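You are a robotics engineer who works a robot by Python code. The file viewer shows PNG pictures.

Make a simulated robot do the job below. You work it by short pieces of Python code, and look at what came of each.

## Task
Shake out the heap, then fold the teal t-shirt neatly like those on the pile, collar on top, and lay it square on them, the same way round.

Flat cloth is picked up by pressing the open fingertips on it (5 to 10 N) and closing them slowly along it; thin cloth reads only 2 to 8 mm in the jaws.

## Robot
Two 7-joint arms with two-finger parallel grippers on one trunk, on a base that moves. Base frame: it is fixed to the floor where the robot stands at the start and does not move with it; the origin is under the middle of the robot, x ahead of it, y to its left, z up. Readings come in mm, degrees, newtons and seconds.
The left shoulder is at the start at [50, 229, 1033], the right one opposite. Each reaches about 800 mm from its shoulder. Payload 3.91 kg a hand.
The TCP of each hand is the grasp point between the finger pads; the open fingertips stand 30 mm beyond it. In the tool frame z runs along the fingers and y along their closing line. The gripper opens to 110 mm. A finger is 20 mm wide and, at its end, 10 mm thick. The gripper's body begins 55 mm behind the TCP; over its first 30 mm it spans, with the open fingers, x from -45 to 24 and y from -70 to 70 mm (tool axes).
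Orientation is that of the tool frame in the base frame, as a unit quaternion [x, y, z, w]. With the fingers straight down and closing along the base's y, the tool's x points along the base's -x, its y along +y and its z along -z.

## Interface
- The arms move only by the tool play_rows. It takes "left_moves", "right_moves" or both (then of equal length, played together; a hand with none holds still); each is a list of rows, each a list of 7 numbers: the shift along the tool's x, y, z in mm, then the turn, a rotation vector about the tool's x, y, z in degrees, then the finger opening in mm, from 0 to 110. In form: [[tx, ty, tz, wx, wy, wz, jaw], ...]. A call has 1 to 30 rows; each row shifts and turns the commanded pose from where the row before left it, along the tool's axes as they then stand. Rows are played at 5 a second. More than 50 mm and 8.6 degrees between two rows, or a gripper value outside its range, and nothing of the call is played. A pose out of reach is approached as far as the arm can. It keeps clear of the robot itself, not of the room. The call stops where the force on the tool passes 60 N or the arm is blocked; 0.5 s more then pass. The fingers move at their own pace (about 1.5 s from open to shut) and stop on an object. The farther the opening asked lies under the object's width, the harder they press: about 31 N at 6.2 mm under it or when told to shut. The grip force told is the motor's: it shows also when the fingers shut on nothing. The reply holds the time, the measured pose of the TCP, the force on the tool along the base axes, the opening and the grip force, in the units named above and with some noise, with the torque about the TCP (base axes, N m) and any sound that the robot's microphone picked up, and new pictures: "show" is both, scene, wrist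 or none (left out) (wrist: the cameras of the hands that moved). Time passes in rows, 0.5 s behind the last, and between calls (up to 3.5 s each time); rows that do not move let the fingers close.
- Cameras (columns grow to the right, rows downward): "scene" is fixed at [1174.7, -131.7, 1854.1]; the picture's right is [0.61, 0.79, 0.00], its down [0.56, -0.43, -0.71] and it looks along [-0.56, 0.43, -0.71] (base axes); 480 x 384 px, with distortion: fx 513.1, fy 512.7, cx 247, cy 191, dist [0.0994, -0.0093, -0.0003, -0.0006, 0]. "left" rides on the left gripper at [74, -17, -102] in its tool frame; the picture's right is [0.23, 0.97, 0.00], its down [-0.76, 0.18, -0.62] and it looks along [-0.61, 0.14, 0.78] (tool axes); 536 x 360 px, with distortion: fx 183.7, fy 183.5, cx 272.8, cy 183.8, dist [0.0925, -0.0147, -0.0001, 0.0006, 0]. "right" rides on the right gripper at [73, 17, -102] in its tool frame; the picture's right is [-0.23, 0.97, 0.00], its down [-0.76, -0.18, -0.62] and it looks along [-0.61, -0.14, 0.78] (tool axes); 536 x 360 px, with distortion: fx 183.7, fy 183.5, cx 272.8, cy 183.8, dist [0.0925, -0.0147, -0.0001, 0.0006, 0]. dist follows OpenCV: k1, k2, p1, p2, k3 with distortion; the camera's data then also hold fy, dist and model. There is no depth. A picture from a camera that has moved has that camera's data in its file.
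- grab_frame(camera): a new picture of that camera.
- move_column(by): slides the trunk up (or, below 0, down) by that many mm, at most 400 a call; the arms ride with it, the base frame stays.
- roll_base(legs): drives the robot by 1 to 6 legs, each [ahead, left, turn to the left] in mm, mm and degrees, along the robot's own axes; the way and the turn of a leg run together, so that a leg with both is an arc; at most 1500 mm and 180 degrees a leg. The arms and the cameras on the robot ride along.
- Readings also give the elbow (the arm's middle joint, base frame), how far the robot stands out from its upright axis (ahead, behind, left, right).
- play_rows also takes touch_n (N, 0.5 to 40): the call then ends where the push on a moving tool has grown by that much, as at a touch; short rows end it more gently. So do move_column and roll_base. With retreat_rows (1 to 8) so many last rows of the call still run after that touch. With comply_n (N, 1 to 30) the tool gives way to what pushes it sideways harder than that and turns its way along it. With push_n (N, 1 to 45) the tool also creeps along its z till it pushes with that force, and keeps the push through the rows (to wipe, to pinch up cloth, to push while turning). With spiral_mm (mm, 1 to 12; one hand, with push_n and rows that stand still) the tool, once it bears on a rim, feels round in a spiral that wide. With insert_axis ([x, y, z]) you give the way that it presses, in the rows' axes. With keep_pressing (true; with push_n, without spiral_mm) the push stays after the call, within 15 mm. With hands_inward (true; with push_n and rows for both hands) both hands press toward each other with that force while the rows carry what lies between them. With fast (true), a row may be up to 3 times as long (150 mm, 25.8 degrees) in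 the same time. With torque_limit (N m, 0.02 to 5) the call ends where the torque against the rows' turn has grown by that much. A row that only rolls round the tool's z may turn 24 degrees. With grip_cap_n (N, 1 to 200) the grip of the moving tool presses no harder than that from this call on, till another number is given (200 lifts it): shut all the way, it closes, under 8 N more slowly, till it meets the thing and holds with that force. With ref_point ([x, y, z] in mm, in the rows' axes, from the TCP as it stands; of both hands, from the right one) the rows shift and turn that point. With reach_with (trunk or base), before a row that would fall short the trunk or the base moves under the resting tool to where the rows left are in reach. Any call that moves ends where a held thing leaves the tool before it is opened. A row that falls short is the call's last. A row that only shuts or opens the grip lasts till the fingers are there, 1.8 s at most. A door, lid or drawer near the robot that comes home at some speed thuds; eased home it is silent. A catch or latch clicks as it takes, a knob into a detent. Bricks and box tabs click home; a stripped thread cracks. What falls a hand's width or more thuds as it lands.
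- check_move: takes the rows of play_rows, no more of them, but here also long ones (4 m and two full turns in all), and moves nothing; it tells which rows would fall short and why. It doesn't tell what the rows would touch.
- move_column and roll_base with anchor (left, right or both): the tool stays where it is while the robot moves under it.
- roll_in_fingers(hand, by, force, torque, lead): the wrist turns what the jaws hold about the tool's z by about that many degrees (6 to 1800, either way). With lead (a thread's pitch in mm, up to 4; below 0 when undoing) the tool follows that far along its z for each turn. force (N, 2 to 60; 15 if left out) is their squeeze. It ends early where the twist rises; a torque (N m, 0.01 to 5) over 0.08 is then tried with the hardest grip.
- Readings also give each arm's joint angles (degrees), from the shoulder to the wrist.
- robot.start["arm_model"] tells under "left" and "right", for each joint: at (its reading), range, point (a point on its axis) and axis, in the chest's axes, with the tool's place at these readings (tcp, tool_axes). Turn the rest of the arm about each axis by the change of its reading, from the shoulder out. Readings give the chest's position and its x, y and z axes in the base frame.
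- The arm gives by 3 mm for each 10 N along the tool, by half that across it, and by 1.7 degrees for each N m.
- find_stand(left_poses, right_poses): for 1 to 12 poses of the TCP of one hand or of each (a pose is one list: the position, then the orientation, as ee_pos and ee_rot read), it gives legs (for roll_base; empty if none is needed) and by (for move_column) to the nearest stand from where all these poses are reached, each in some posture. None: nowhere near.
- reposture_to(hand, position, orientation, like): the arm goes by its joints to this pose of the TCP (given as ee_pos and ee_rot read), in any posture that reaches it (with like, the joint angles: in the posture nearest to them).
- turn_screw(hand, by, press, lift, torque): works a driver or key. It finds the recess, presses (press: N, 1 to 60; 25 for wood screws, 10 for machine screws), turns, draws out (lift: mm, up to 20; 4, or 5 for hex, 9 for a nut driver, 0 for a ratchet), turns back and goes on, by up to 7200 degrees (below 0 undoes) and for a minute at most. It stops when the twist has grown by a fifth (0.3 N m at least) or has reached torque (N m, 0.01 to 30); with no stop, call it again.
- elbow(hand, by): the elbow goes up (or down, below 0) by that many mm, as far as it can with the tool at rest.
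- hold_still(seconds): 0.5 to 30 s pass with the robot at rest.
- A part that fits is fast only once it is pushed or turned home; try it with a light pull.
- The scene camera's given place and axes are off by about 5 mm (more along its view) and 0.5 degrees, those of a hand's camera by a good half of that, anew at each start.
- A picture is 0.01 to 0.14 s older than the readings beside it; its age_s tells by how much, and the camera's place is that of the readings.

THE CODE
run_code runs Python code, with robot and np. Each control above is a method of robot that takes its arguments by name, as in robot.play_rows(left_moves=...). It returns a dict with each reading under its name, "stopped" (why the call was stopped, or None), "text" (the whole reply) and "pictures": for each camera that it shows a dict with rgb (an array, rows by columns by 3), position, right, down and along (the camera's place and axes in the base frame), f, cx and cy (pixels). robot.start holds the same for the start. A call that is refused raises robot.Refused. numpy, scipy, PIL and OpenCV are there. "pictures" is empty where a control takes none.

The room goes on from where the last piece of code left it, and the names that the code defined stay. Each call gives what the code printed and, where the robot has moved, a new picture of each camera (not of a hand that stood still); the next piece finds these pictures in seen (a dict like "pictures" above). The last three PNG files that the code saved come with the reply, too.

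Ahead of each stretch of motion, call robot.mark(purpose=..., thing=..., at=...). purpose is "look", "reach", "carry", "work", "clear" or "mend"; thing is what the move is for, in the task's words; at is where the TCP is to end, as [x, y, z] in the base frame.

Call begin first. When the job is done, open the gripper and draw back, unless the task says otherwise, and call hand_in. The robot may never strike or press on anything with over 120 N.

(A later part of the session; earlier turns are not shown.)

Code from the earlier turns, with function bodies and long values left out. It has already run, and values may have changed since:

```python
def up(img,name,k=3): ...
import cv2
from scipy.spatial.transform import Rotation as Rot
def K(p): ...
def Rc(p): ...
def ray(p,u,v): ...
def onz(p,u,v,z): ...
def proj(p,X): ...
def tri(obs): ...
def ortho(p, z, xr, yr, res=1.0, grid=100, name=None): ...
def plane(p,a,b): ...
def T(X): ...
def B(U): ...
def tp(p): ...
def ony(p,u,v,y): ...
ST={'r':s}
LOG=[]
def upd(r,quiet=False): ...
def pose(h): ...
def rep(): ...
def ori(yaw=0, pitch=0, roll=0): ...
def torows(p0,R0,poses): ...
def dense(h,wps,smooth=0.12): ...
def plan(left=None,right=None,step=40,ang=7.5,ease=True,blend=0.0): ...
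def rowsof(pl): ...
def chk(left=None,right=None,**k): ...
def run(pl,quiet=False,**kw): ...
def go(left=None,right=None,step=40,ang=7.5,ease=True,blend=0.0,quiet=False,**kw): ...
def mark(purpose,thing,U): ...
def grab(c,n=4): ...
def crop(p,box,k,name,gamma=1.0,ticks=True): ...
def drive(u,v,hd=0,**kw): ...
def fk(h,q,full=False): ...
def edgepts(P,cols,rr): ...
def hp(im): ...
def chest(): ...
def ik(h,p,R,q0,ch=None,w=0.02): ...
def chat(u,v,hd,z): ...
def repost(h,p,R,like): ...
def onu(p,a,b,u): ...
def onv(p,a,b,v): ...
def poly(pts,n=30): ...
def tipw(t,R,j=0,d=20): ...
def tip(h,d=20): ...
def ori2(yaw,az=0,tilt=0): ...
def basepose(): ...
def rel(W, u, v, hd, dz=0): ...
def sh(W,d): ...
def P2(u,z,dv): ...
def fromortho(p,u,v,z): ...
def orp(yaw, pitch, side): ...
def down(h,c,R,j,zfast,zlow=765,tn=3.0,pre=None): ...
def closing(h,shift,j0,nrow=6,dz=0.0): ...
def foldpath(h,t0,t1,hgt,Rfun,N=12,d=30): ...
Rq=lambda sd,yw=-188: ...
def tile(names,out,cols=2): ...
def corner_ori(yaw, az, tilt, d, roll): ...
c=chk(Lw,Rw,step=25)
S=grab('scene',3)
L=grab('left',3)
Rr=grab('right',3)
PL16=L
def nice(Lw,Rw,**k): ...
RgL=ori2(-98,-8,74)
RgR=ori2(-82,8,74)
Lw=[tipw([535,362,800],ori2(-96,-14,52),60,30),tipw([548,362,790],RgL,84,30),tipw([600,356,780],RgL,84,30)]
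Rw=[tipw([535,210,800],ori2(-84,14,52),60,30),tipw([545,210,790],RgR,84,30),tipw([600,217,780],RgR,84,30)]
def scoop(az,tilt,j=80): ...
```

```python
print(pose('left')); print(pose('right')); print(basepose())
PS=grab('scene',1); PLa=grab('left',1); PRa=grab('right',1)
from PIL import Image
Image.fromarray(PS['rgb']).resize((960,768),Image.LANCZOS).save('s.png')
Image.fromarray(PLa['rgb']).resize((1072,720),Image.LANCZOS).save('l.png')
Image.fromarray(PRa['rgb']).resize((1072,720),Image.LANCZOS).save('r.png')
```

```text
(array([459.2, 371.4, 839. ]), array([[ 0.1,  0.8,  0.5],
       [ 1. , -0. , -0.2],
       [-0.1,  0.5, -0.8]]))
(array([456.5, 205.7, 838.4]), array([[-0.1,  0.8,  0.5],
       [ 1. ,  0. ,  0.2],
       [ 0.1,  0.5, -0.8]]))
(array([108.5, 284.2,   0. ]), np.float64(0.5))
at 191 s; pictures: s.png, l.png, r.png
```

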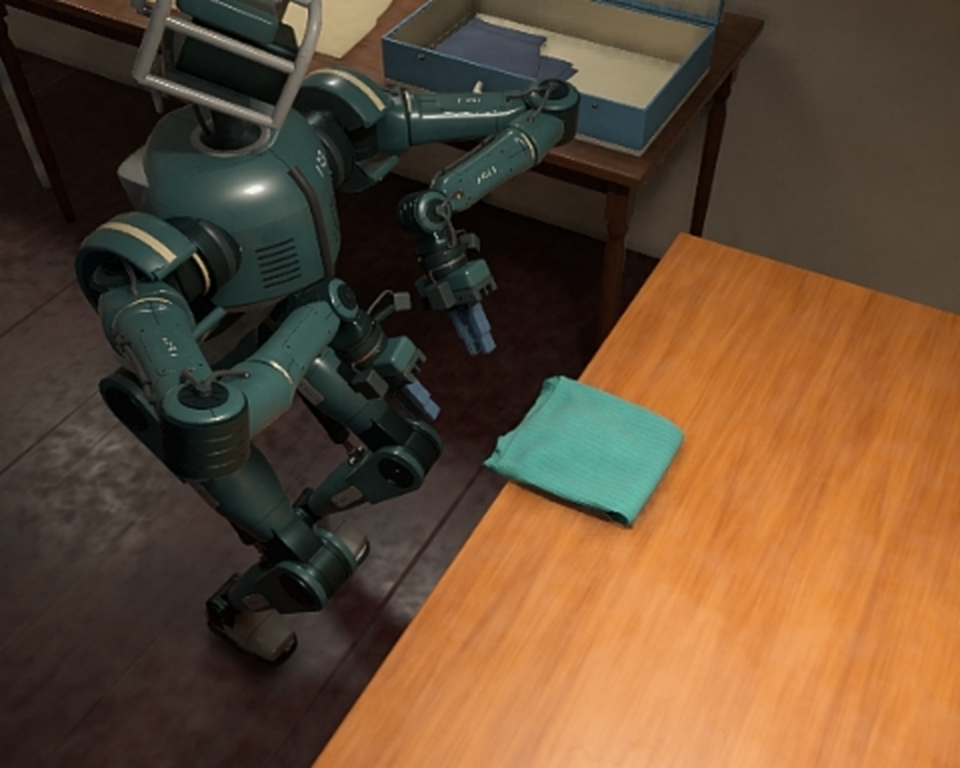

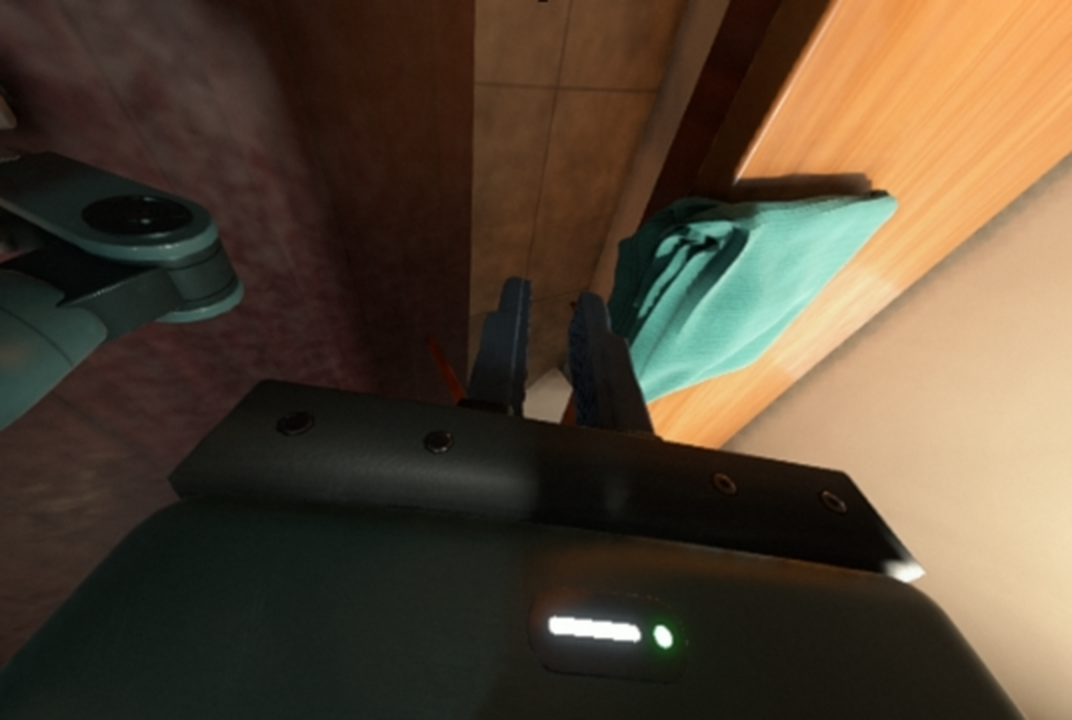

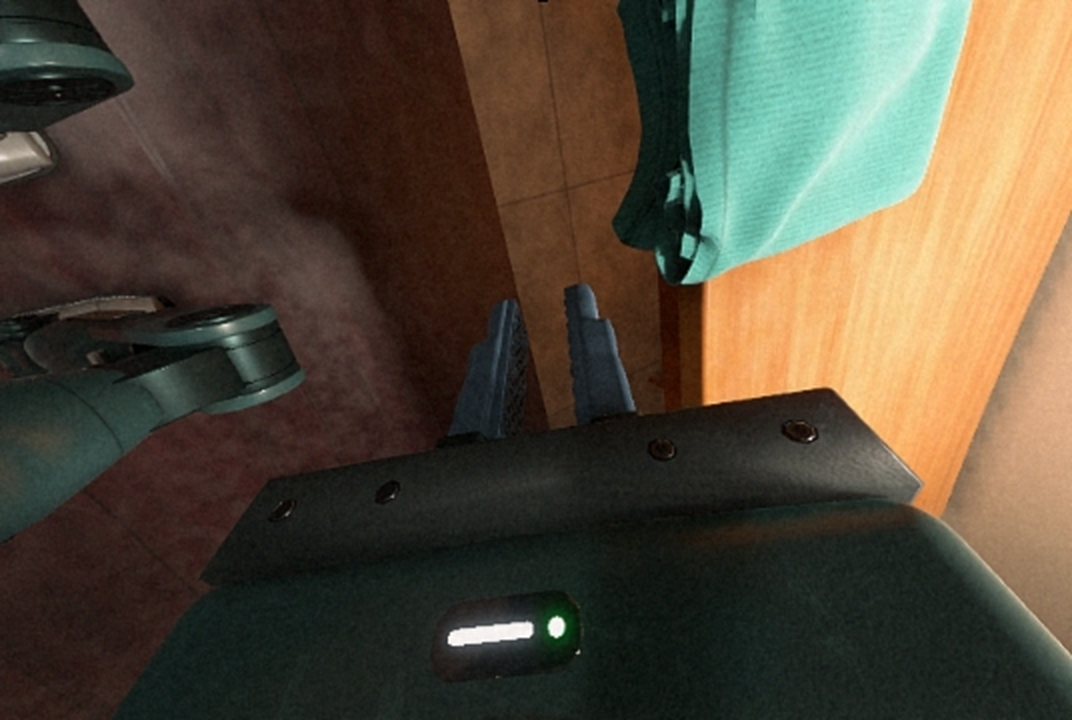

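```python
Rz=lambda d:Rot.from_euler('z',d,degrees=True).as_matrix()
Ry=lambda d:Rot.from_euler('y',d,degrees=True).as_matrix()
def pair(c,yaw,th,az=28,half=72):
    # c: middle between the two finger tips; th: 0 fingers level, 90 down, >90 pointing back
    Q=Rz(yaw)@Ry(th); out={}
    for h,s in (('left',1),('right',-1)):
        R0=ori2(-90-s*az,-s*az,90)
        R=Q@R0; t=np.array(c,float)+Rz(yaw)@[0,s*half,0]
        out[h]=(t-30*R[:,2],R)
    return out
q_now={h:np.array(ST['r'][h+'_joint angles']) for h in ('left','right')}
def track(seq,q):
    q=dict(q); worst={'left':0,'right':0}; last={}
    for P,ch in seq:
        for h in q:
            q[h],e,el=ik(h,*P[h],q[h],ch); worst[h]=max(worst[h],e); last[h]=el
    return q,worst,last
c0=chat(108.5,284,0,1020)
seq0=[(pair([560,285,785],0,30,25),c0),(pair([603,285,772],0,20),c0),(pair([620,285,880],0,40),c0),(pair([640,285,980],0,65),c0),(pair([640,285,1080],0,85),chat(108.5,284,0,1100))]
q1,w,el=track(seq0,q_now); print(q1,w,el)
import time; t0=time.time()
res=[]
for hd in (-30,-50,-70):
  for v in (-250,-100,50):
    for z in (1080,1200):
      u=380
      ch=chat(u,v,hd,z); Q=Rz(hd)
      ca=np.array([u,v,0])+Q@[500,0,1080]
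      cb=np.array([788,-275,1060.])
      seq=[(pair(ca+(cb-ca)*s,hd+(-90-hd)*s,88),ch) for s in np.linspace(0,1,5)]
      qa,wa,_=track(seq,q1)
      o=[]
      for th in (100,120,140):
        seq=[(pair([788,-260-200*np.sin(a),850+200*np.cos(a)],-90,88+(th-88)*a/(np.pi/2)),ch) for a in np.linspace(0.3,np.pi/2,4)]
        qb,wb,el=track(seq,qa); o.append((th,wb['left'],wb['right']))
      print(hd,v,z,wa,o)
print(time.time()-t0)
```

```text
{'left': array([103.6,  31.7, -79. ,  78.2, 112.7, -85.4, -40.2]), 'right': array([  79.2,   16.3,  -33.6,   78.1, -101.5,  113. ,  -37.4])} {'left': 0, 'right': 9.2} {'left': array([ 423.9,  659.4, 1168.3]), 'right': array([ 456.9,  -21.4, 1059.8])}
-30 -250 1080 {'left': 0, 'right': 0} [(100, 0, 0), (120, 25.1, 0), (140, 64.8, 0)]
-30 -250 1200 {'left': 0, 'right': 0} [(100, 3.5, 0), (120, 38.6, 0), (140, 76.6, 0)]
-30 -100 1080 {'left': 0, 'right': 0} [(100, 67.2, 0), (120, 106.8, 0), (140, 147.7, 0)]
-30 -100 1200 {'left': 0, 'right': 0} [(100, 77.5, 0), (120, 116.6, 0), (140, 158.1, 0)]
-30 50 1080 {'left': 43.7, 'right': 0} [(100, 152.3, 0), (120, 194.4, 0), (140, 237.4, 0)]
-30 50 1200 {'left': 28.2, 'right': 0} [(100, 162.8, 0), (120, 203.7, 0), (140, 246.3, 0)]
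-50 -250 1080 {'left': 0.1, 'right': 0} [(100, 0, 0), (120, 0, 0), (140, 21.3, 0)]
-50 -250 1200 {'left': 0, 'right': 5.4} [(100, 0, 0), (120, 0, 0), (140, 23.1, 0)]
-50 -100 1080 {'left': 0, 'right': 0} [(100, 12.0, 0), (120, 50.9, 0), (140, 90.9, 0)]
-50 -100 1200 {'left': 0, 'right': 0} [(100, 24.2, 0), (120, 63.3, 0), (140, 104.4, 0)]
-50 50 1080 {'left': 0, 'right': 0} [(100, 96.5, 0), (120, 138.5, 0), (140, 181.1, 1.5)]
-50 50 1200 {'left': 0, 'right': 0} [(100, 106.7, 0), (120, 147.9, 0), (140, 190.7, 22.6)]
-70 -250 1080 {'left': 0.1, 'right': 21.3} [(100, 0.2, 7.5), (120, 0, 2.8), (140, 12.6, 0)]
-70 -250 1200 {'left': 0, 'right': 58.4} [(100, 0, 31.9), (120, 0, 25.1), (140, 0, 18.5)]
-70 -100 1080 {'left': 0.1, 'right': 0} [(100, 0, 0), (120, 0.1, 0), (140, 43.2, 0)]
-70 -100 1200 {'left': 0, 'right': 0} [(100, 0, 0), (120, 11.8, 0), (140, 51.6, 5.4)]
-70 50 1080 {'left': 0, 'right': 0} [(100, 43.3, 0), (120, 84.6, 25.5), (140, 126.3, 55.3)]
-70 50 1200 {'left': 0, 'right': 0} [(100, 54.3, 7.0), (120, 95.3, 41.2), (140, 138.0, 74.5)]
17.041142463684082
at 191 s; pictures: none, as the robot has not moved
```

```python
so=np.array([r['stands out'] for r in LOG if 'stands out' in r]); print(so.min(0), robot.start['stands out'])
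im=np.array(Image.fromarray(PS['rgb']).resize((1440,1152),Image.LANCZOS)); im=np.clip((im/255.)**0.6*255,0,255).astype(np.uint8)
for z,col in ((720,(255,255,0)),(400,(255,0,255))):
  for rad in (200,250):
    pts=[np.array(proj(PS,[108.5+rad*np.cos(a),284.2+rad*np.sin(a),z])).ravel()[:2] for a in np.linspace(0,2*np.pi,60)]
    cv2.polylines(im,[((np.array(pts)+.5)*3).astype(np.int32)],True,col,1)
Image.fromarray(im[200:1100,0:900]).save('s.png')
for u in (360,):
 for hd in (-50,-60,-70):
  for v in (-200,-260,-320):
    for z in (1080,):
      ch=chat(u,v,hd,z); Q=Rz(hd)
      ca=np.array([u,v,0])+Q@[500,0,1080]
      cb=np.array([788,-275,1060.])
      seq=[(pair(ca+(cb-ca)*s,hd+(-90-hd)*s,88),ch) for s in np.linspace(0,1,5)]
      qa,wa,_=track(seq,q1)
      o=[]
      for th in (110,125,140):
        seq=[(pair([788,-260-200*np.sin(a),850+200*np.cos(a)],-90,88+(th-88)*a/(np.pi/2)),ch) for a in np.linspace(0.3,np.pi/2,4)]
        qb,wb,el=track(seq,qa); o.append((th,wb['left'],wb['right']))
      print(u,hd,v,z,wa,o,qb,el)
```

```text
[350. 300. 300. 300.] [430.0, 300.0, 560.0, 300.0]
360 -50 -200 1080 {'left': 0, 'right': 0} [(110, 0, 0), (125, 16.1, 0), (140, 47.9, 0)] {'left': array([  94.4,    5.7, -145. ,   28.8,  147. , -113. , -105.1]), 'right': array([ 48.2,  13.3, -50. ,  88. , -91.1,  74.5,  16.7])} {'left': array([ 781.6, -316.1, 1087.6]), 'right': array([ 325.4, -602.6,  886.3])}
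360 -50 -260 1080 {'left': 0, 'right': 0.1} [(110, 0, 0), (125, 0, 0), (140, 24.4, 0)] {'left': array([  97.6,   12.8, -145. ,   40.9,  145.1, -113. , -104.2]), 'right': array([ 73. ,  19.9, -88.1,  95.2, -68.9,  42.5,  21.1])} {'left': array([ 807.2, -347.3, 1104. ]), 'right': array([ 333.9, -719.8,  993.3])}
360 -50 -320 1080 {'left': 34.9, 'right': 28.5} [(110, 0, 0.7), (125, 0, 0), (140, 5.3, 0)] {'left': array([ 100.5,   20.6, -145. ,   52.4,  142.2, -113. , -103.2]), 'right': array([  87.7,   12.7, -106.7,  100.1,  -58.8,   23.5,   24.6])} {'left': array([ 830.8, -371.7, 1117.7]), 'right': array([ 375.5, -771.8, 1062. ])}
360 -60 -200 1080 {'left': 3.5, 'right': 0.1} [(110, 0, 0), (125, 0, 0), (140, 27.7, 0)] {'left': array([  97.1,   20. , -145. ,   38.9,  146.5, -113. , -102.1]), 'right': array([ 67.9,   7.6, -77.8,  76. , -66.8,  59.9,   6.6])} {'left': array([ 813.2, -336.8, 1100.4]), 'right': array([ 312.2, -618.6,  967.3])}
360 -60 -260 1080 {'left': 0.1, 'right': 19.2} [(110, 0, 0), (125, 19.1, 0), (140, 52.0, 0)] {'left': array([-64. , 145. ,  26.7,  72.4, 145.6, -97.5, -96.6]), 'right': array([  82.8,    5.8, -100.4,   84.5,  -47.6,   39.4,    5.4])} {'left': array([ 851.3, -312. , 1177.5]), 'right': array([ 330.1, -690.1, 1037.8])}
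360 -60 -320 1080 {'left': 5.6, 'right': 46.1} [(110, 0, 24.4), (125, 0, 20.1), (140, 20.8, 15.8)] {'left': array([ -64. ,  145. ,   19.7,   74.3,  146.5,  -99.9, -101.2]), 'right': array([  84. ,    1.5, -102.7,   90.5,  -54.6,   31.4,   16.5])} {'left': array([ 852.5, -370.4, 1176.1]), 'right': array([ 350.5, -739.1, 1043.2])}
360 -70 -200 1080 {'left': 0, 'right': 17.4} [(110, 0, 0), (125, 10.2, 0), (140, 42.5, 0)] {'left': array([ -64. ,  145. ,   16. ,   65.5,  153.9,  -99. , -100.8]), 'right': array([ 80.7,  -6.7, -97.5,  62.3, -40.6,  55.9,  -9.1])} {'left': array([ 837.1, -334.4, 1175.5]), 'right': array([ 317.4, -589.2, 1028.2])}
360 -70 -260 1080 {'left': 0.1, 'right': 38.3} [(110, 0, 21.8), (125, 0, 18.3), (140, 12.8, 14.9)] {'left': array([ -64. ,  145. ,    8.4,   68.6,  155.6, -100.6, -106. ]), 'right': array([ 80.9,  -7.2, -98.9,  73.1, -45.2,  46.9,  -0.5])} {'left': array([ 838.7, -392.7, 1174.3]), 'right': array([ 319.5, -648.1, 1028.9])}
360 -70 -320 1080 {'left': 0, 'right': 59.1} [(110, 0.2, 44.9), (125, 0, 41.9), (140, 0, 38.9)] {'left': array([ -59.8,  137.7,    6.7,   77.4,  149.1,  -99.1, -104.7]), 'right': array([  83.2,  -10.2, -102.5,   80.7,  -47.3,   37.4,    7.1])} {'left': array([ 858.4, -414.7, 1179.2]), 'right': array([ 333.9, -700.8, 1039.8])}
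at 191 s; pictures: s.png
```

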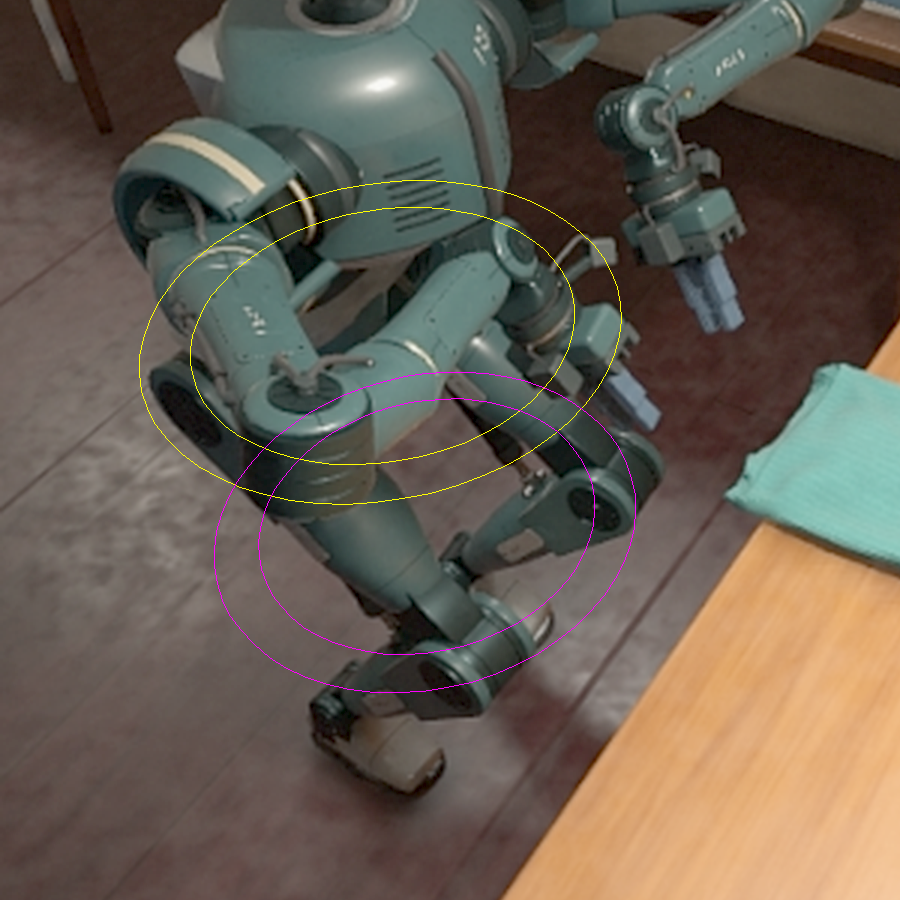

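```python
az=30;tilt=80
RL=ori2(-90-az,-az,tilt);RR=ori2(-90+az,az,tilt)
Lw=[tipw([530,375,788],ori2(-90-az*.8,-az,55),70,30),tipw([550,352,768],RL,110,30)]
Rw=[tipw([530,192,788],ori2(-90+az*.8,az,55),70,30),tipw([550,214,768],RR,110,30)]
deepL=[tipw([636,328,764],RL,110,30),tipw([612,328,780],RL,70,30),tipw([604,328,800],RL,30,30),tipw([618,328,800],RL,20,30)]
deepR=[tipw([636,238,764],RR,110,30),tipw([612,238,780],RR,70,30),tipw([604,238,800],RR,30,30),tipw([618,238,800],RR,20,30)]
ok=nice(Lw+deepL,Rw+deepR)
print(ok)
```

```text
right hand would fall short: row 2, 5, 6, 7, 8 (row 2: joint 4 at its end (1 is at the shoulder); short by 17.0 mm and 8.0 degrees; another posture of the arm reaches the last pose; with reach_with the robot looks for a place from which the rows are in reach)
False
at 191 s; pictures: scene
```

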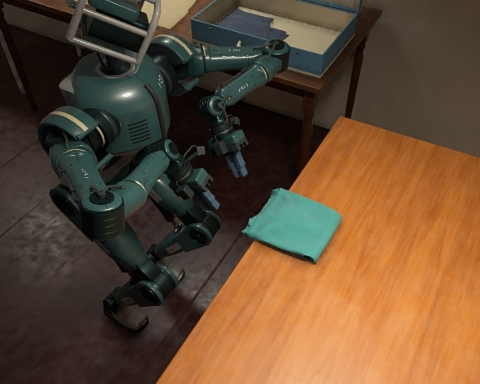

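```python
import io,contextlib
def qn(Lw,Rw,**k):
    with contextlib.redirect_stdout(io.StringIO()) as f: r=chk(Lw,Rw,**k)
    return r['text'][:230]
def appr(azl,azr,tilt,vl=328,vr=238):
    RL=ori2(-90-azl,-azl,tilt);RR=ori2(-90+azr,azr,tilt)
    Lw=[tipw([541,vl+58,794],ori2(-90-azl*.8,-azl,52),60,30),tipw([553,vl+40,770],RL,110,30)]
    Rw=[tipw([541,vr-60,792],ori2(-90+azr*.8,azr,52),60,30),tipw([553,vr-42,770],RR,110,30)]
    dL=[tipw([636,vl,764],RL,110,30),tipw([612,vl,780],RL,70,30),tipw([604,vl,800],RL,30,30),tipw([618,vl,800],RL,20,30)]
    dR=[tipw([636,vr,764],RR,110,30),tipw([612,vr,780],RR,70,30),tipw([604,vr,800],RR,30,30),tipw([618,vr,800],RR,20,30)]
    return Lw,Rw,dL,dR
for a in [(30,30,80),(25,30,80),(25,35,80),(25,35,76)]:
    Lw,Rw,dL,dR=appr(*a); print(a,qn(Lw+dL,Rw+dR))
```

```text
(30, 30, 80) every row is in reach
(25, 30, 80) every row is in reach
(25, 35, 80) every row is in reach
(25, 35, 76) every row is in reach
at 191 s; pictures: scene
```

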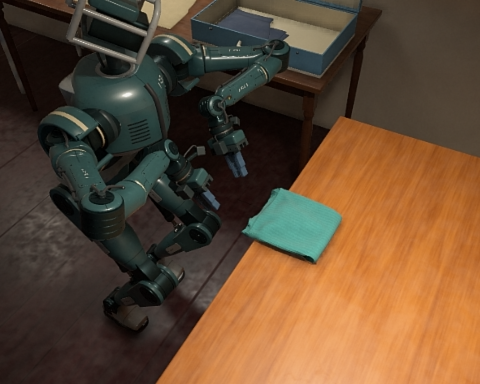

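```python
Lw,Rw,dL,dR=appr(25,30,80)
mark('reach','folded teal t-shirt',Lw[-1][0])
r=go(Lw,Rw)
PS=grab('scene',2); PLa=grab('left',3); PRa=grab('right',3)
crop(PLa,(130,0,450,230),3,'l.png',0.7); crop(PRa,(110,0,430,230),3,'r.png',0.7); crop(PS,(190,140,370,290),6,'s.png',0.8)
```

```text
t 195.6 stopped None | base [107.9 284.2] 0.5 chest z 1020.3
  left [526.1 380.3 775.1] z [0.89, -0.41, -0.17] y [0.16, -0.07, 0.98] F [ 0.8  0.8 -0.2] w 110.0 g 0.1 q [59.9, 50.4, -108.8, 129.8, -40.7, -62.8, 14.0] el [337.6 741.9 908. ]
  right [527.4 180.9 776. ] z [0.85, 0.49, -0.18] y [0.15, 0.09, 0.98] F [0.8 2.9 4.3] w 110.0 g 0.1 q [-14.3, 19.9, -18.0, 129.7, -161.7, 29.1, -93.5] el [107.3 -44.3 730.7]
["left joints allow a turn about the tool's z of: [210.0, -280.0]", "right joints allow a turn about the tool's z of: [70.0, -80.0]"]
at 196 s; pictures: scene, right, left, l.png, r.png, s.png
```

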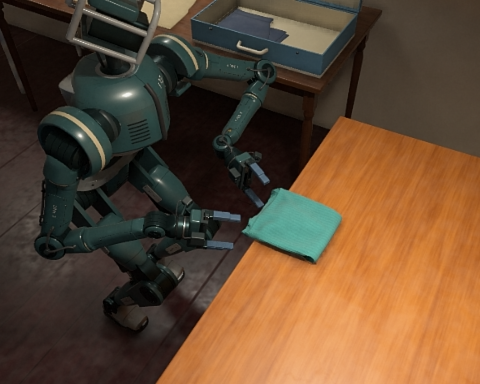

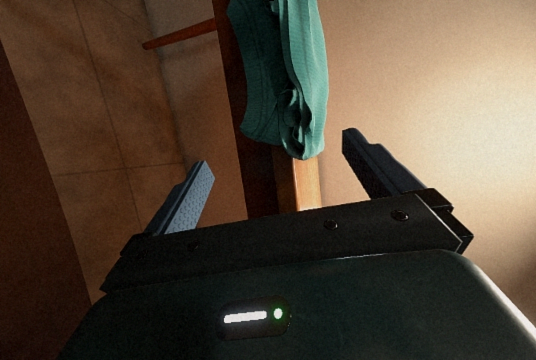

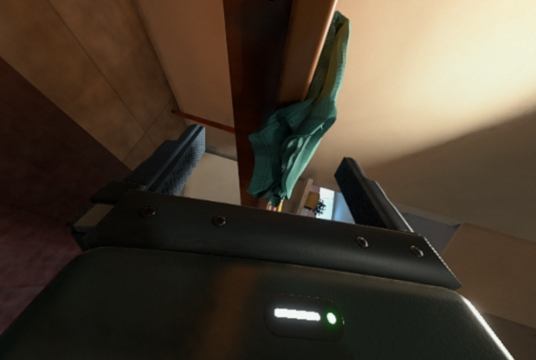

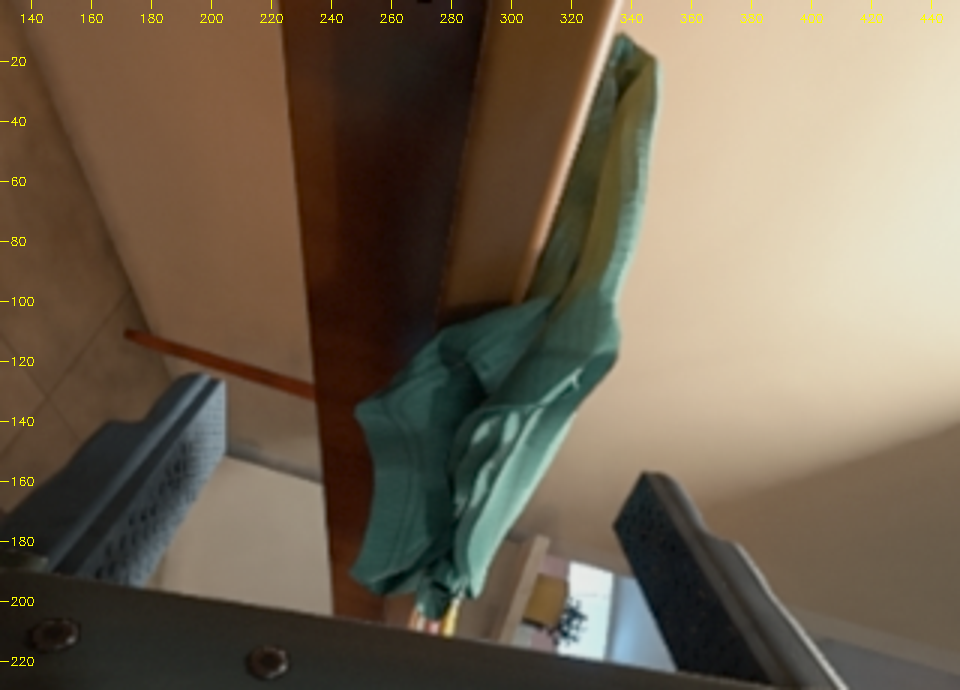

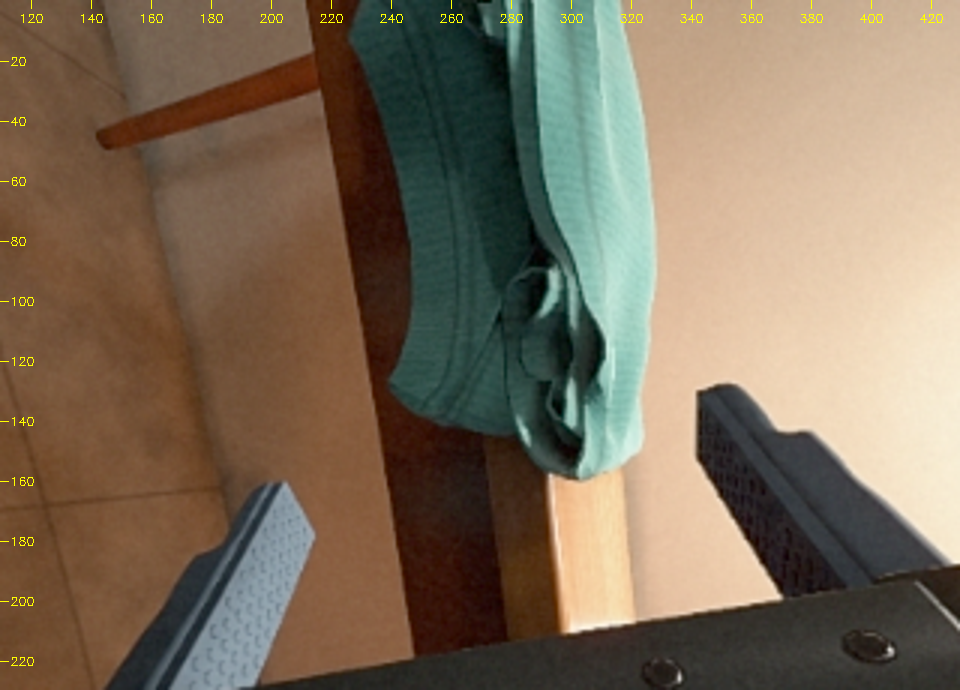

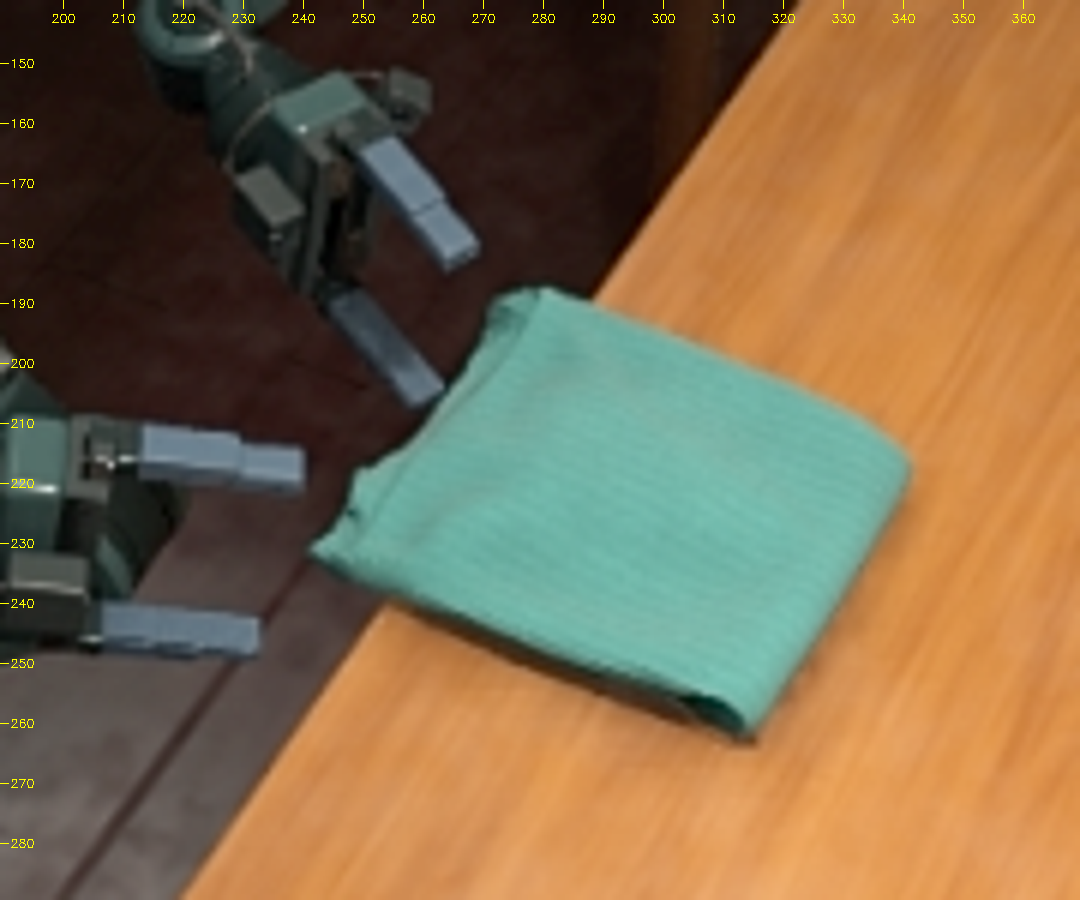

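```python
print('left neck',tri([(PLa,249,137),(PRa,227,12)]))
print('right neck',tri([(PLa,248,190),(PRa,239,128)]))
print('collar mid', onu(PRa,247,90,590), onu(PLa,255,163,590))
print(PLa['position'],PRa['position'])
for nm,(p,x,y) in dict(apL=(PLa,230,80),apL2=(PLa,238,170),apR=(PRa,222,70),apR2=(PRa,243,190),undL=(PLa,284,50),undR=(PRa,274,180),topL=(PLa,320,50),topR=(PRa,295,180),clothtopR=(PRa,328,90),clothtopL=(PLa,336,110)).items():
    print(nm,[onu(p,x,y,u) for u in (610,630,650)])
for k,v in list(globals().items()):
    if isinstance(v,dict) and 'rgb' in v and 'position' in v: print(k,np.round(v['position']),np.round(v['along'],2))
```

```text
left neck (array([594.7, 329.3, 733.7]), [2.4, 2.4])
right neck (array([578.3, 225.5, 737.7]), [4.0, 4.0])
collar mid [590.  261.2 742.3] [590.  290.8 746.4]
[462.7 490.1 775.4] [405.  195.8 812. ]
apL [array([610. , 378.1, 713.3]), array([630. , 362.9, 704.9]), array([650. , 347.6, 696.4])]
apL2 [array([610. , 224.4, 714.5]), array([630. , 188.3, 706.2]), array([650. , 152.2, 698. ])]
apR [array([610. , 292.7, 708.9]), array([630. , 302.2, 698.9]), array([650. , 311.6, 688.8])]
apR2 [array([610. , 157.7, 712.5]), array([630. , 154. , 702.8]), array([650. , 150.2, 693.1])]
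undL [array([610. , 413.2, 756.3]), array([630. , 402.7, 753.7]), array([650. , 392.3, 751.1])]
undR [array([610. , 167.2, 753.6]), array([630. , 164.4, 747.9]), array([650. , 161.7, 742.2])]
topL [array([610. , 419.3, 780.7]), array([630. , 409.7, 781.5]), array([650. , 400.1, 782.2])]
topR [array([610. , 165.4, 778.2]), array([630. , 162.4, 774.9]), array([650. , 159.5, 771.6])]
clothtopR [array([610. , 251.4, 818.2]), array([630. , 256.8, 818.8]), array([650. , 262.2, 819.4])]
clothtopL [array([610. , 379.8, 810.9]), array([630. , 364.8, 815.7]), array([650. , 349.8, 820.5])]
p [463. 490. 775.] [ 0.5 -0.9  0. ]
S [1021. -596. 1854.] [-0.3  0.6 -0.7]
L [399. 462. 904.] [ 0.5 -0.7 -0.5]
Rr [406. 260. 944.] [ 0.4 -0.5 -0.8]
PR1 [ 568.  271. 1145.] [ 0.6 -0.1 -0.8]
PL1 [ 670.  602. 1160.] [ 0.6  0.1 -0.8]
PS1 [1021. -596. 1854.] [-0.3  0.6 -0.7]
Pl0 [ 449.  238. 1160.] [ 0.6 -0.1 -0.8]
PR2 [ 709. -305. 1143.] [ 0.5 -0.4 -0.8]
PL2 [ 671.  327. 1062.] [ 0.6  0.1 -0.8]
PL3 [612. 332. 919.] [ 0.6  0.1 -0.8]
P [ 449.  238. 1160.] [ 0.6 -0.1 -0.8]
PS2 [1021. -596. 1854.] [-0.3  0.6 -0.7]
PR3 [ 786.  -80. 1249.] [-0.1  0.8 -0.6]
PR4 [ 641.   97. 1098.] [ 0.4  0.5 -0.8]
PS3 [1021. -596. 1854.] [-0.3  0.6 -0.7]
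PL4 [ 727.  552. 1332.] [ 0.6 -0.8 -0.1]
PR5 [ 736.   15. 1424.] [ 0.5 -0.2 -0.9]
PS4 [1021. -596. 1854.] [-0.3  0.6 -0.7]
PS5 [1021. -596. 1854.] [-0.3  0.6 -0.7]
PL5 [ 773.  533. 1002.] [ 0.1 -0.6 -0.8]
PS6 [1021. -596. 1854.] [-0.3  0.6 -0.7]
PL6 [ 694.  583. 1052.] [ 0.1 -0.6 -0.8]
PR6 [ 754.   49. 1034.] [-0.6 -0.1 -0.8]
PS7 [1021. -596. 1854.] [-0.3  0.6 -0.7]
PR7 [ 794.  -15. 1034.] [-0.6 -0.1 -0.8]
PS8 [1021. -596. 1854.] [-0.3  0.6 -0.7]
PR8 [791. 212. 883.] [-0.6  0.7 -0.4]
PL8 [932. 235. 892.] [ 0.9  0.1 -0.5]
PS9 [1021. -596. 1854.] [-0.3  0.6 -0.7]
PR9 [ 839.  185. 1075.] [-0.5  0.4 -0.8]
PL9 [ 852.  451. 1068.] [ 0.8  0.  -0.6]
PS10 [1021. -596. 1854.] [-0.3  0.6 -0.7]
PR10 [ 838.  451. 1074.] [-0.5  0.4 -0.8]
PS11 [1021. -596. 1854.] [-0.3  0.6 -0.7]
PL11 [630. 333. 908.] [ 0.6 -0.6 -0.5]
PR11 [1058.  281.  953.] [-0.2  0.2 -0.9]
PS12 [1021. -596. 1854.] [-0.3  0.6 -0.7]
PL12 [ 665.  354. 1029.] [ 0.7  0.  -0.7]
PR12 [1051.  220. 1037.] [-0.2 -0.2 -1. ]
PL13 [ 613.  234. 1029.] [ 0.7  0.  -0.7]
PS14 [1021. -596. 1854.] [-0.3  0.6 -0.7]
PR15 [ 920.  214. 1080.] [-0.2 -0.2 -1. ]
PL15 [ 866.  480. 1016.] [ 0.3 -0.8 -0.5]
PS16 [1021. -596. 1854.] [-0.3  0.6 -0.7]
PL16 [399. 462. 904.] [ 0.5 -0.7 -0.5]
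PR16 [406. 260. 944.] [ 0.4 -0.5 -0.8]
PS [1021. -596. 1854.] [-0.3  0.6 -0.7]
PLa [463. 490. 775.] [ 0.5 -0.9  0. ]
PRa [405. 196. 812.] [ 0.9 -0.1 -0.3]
at 196 s; pictures: none, as the robot has not moved
```

```python
crop(PL16,(290,0,450,130),6,'l.png',0.5)
for xy in [(361,2),(341,55),(324,102)]:
    print([onu(PL16,*xy,u) for u in (610,630,650,670)])
for xy in [(230,80),(238,170)]:
    print([onu(PLa,*xy,u) for u in (610,630,650,670)])
```

```text
[array([610. , 450.1, 727.1]), array([630. , 449. , 710.2]), array([650. , 447.9, 693.4]), array([670. , 446.8, 676.6])]
[array([610. , 408.9, 729. ]), array([630. , 403.9, 712.4]), array([650. , 398.9, 695.8]), array([670. , 393.9, 679.2])]
[array([610. , 357. , 732.7]), array([630. , 347.1, 716.4]), array([650. , 337.1, 700.1]), array([670. , 327.2, 683.8])]
[array([610. , 378.1, 713.3]), array([630. , 362.9, 704.9]), array([650. , 347.6, 696.4]), array([670. , 332.4, 688. ])]
[array([610. , 224.4, 714.5]), array([630. , 188.3, 706.2]), array([650. , 152.2, 698. ]), array([670. , 116.1, 689.7])]
at 196 s; pictures: l.png
```

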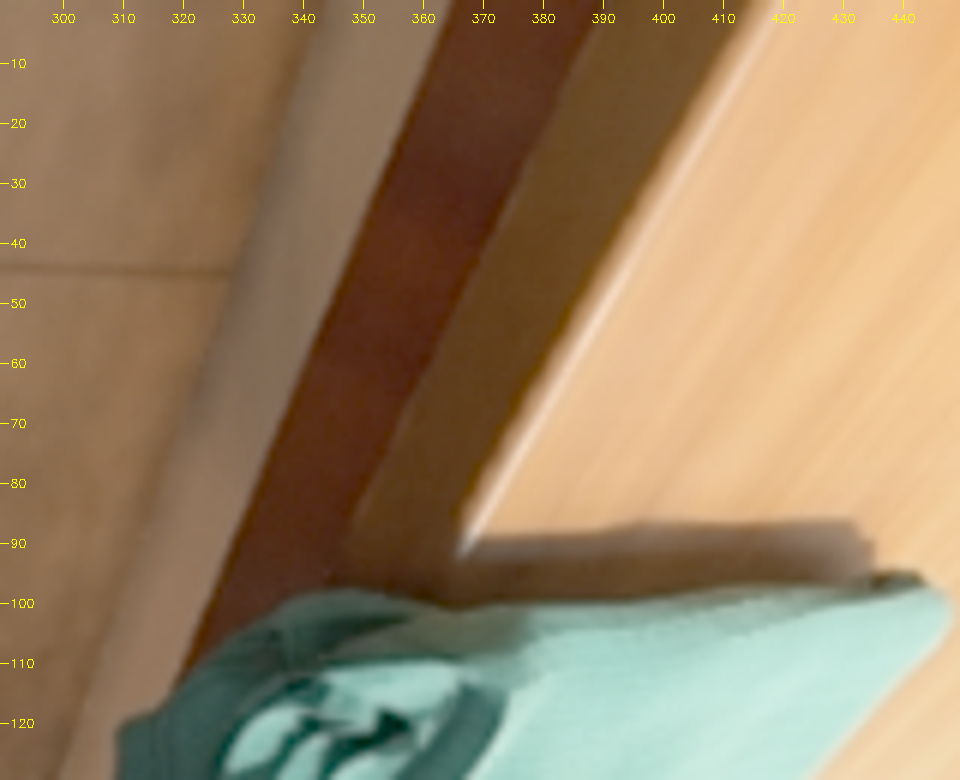

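```python
RL=ori2(-115,-25,80);RR=ori2(-60,30,80)
def lo(u,v,z,R,j): 
    t=np.array([u,v,z],float)+R[:,1]*j/2
    return (t-30*R[:,2],R,j)
vl,vr=329,238
pathL=[(575,vl+24,719,110),(605,vl+10,719,110),(623,vl+2,719,110),(628,vl,720,110),(626,vl,726,106),(619,vl,732,100),(610,vl,737,95),(602,vl,744,88),(597,vl,753,79),(595,vl,763,70),(595,vl,774,60),(596,vl,785,51),(599,vl,793,45),(607,vl,795,45),(616,vl,795,45)]
pathR=[(572,vr-27,719,110),(600,vr-12,719,110),(617,vr-3,719,110),(622,vr,721,110),(621,vr,728,106),(616,vr,734,100),(609,vr,739,95),(602,vr,745,88),(598,vr,753,79),(596,vr,763,70),(596,vr,774,60),(597,vr,785,51),(600,vr,793,45),(608,vr,795,45),(616,vr,795,45)]
pl={'left':[lo(u,v,z,RL,j) for u,v,z,j in pathL],'right':[lo(u,v,z,RR,j) for u,v,z,j in pathR]}
a=rowsof(pl); c=robot.check_move(**a); print(c['text'])
if 'every row' in c['text']:
    mark('reach','folded teal t-shirt',pl['left'][-1][0])
    r=run(pl)
    PS=grab('scene',2); PLb=grab('left',3); PRb=grab('right',3)
    crop(PLb,(130,0,450,230),3,'l.png',0.7); crop(PRb,(110,0,430,230),3,'r.png',0.7); crop(PS,(190,140,370,290),6,'s.png',0.8)
```

```text
every row is in reach
t 199.0 stopped None | base [107.9 284.2] 0.5 chest z 1020.5
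  left [592.3 339.6 822.2] z [0.89, -0.42, -0.18] y [0.16, -0.07, 0.98] F [ 0.5  1.1 -0.1] w 44.5 g 0.1 q [70.2, 42.0, -103.4, 123.1, -23.6, -59.3, 9.6] el [384.9 707.9 933.1]
  right [592.7 226.  822.7] z [0.85, 0.49, -0.17] y [0.15, 0.09, 0.99] F [0.3 2.9 4. ] w 44.9 g 0.1 q [0.0, 1.7, -16.5, 123.1, -160.6, 43.9, -104.9] el [179.6  52.6 710. ]
["left joints allow a turn about the tool's z of: [220.0, -270.0]", "right joints allow a turn about the tool's z of: [0.0, -70.0]"]
at 199 s; pictures: scene, right, left, l.png, r.png, s.png
```

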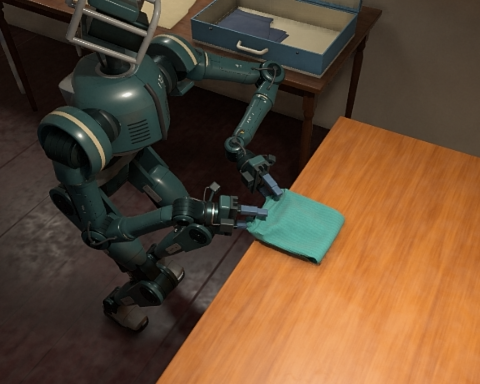

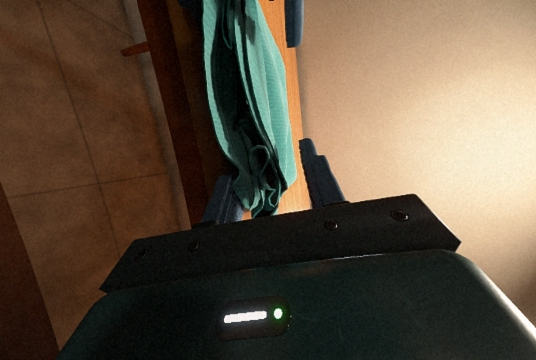

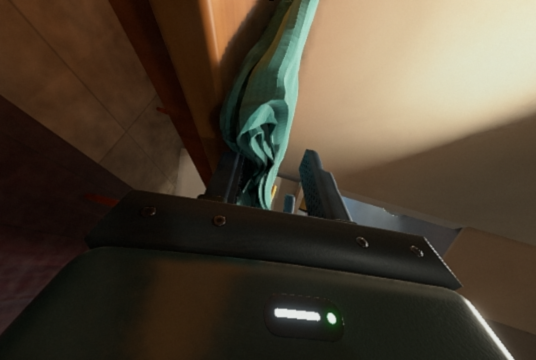

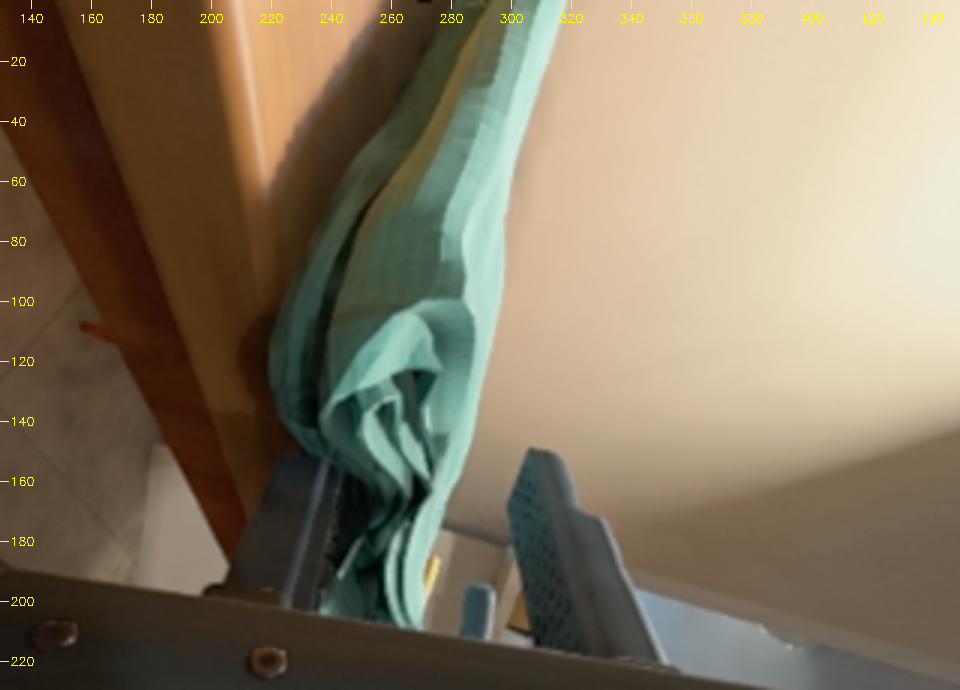

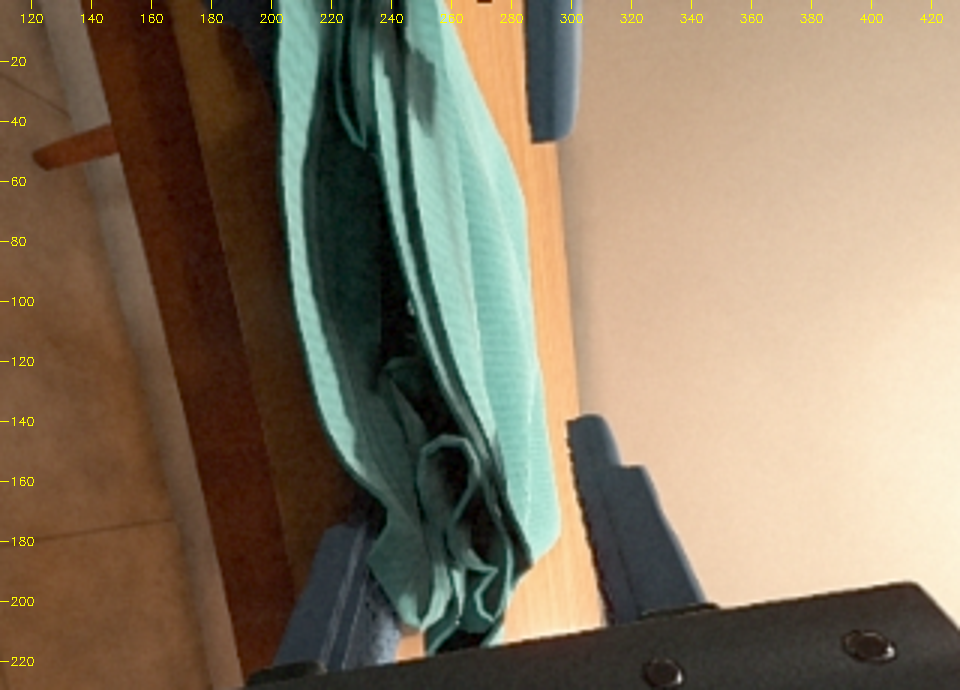

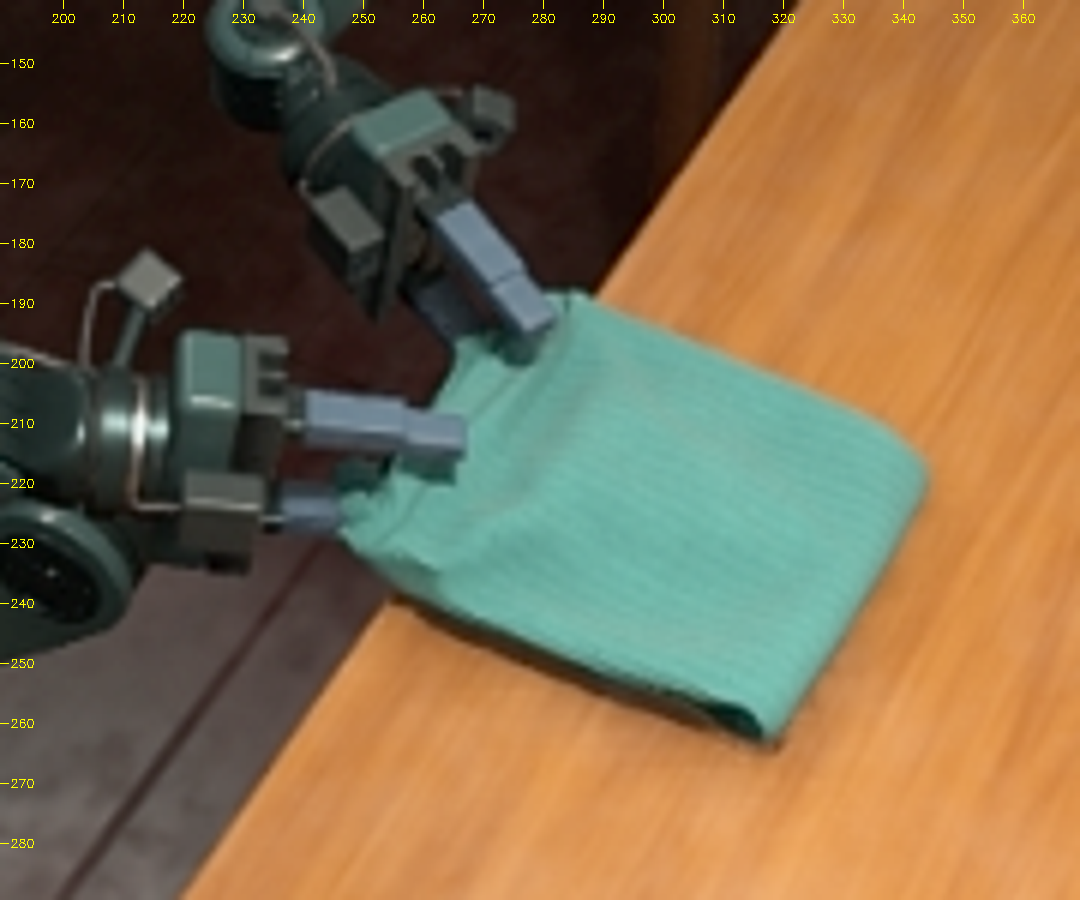

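```python
print([onz(PS,x,y,812) for x,y in [(270,200),(263,209),(255,218),(249,227),(279,189)]])
pl={}
for h in ('left','right'):
    p,R=pose(h); R=RL if h=='left' else RR
    p0=(lo(616,vl,795,RL,45) if h=='left' else lo(616,vr,795,RR,45))[0]
    pl[h]=[(p0-R[:,1]*d+np.array([e,0,0]),R,j) for d,e,j in [(3,1,34),(6,2,23),(9,3,12),(11,3,0),(11,3,0),(11,3,0)]]
mark('reach','folded teal t-shirt',pl['left'][-1][0])
r=run(pl)
PS=grab('scene',2); PLb=grab('left',3); PRb=grab('right',3)
crop(PLb,(130,0,450,230),3,'l.png',0.7); crop(PRb,(110,0,430,230),3,'r.png',0.7); crop(PS,(190,140,370,290),6,'s.png',0.8)
print(tip('left',30),tip('right',30))
```

```text
[array([596.8, 318.8, 812. ]), array([595.4, 278.5, 812. ]), array([591.6, 238.2, 812. ]), array([592.7, 201.8, 812. ]), array([599.8, 370.6, 812. ])]
t 200.3 stopped None | base [107.9 284.2] 0.5 chest z 1020.5
  left [594.5 340.3 811.7] z [0.89, -0.41, -0.17] y [0.15, -0.08, 0.99] F [ 0.6  0.5 -0.2] w 6.6 g 15.1 q [68.7, 41.5, -103.6, 121.5, -25.7, -59.2, 10.4] el [383.8 705.9 927.1]
  right [595.5 224.4 811. ] z [0.85, 0.49, -0.18] y [0.15, 0.09, 0.98] F [0.4 3.  4. ] w 8.2 g 14.7 q [-0.4, 2.5, -16.5, 121.4, -159.7, 41.9, -105.4] el [177.3  47.3 710.1]
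["left joints allow a turn about the tool's z of: [220.0, -270.0]", "right joints allow a turn about the tool's z of: [0.0, -80.0]"]
[621.3 327.9 806.5] [621.  239.2 805.7]
at 200 s; pictures: scene, right, left, l.png, r.png, s.png
```

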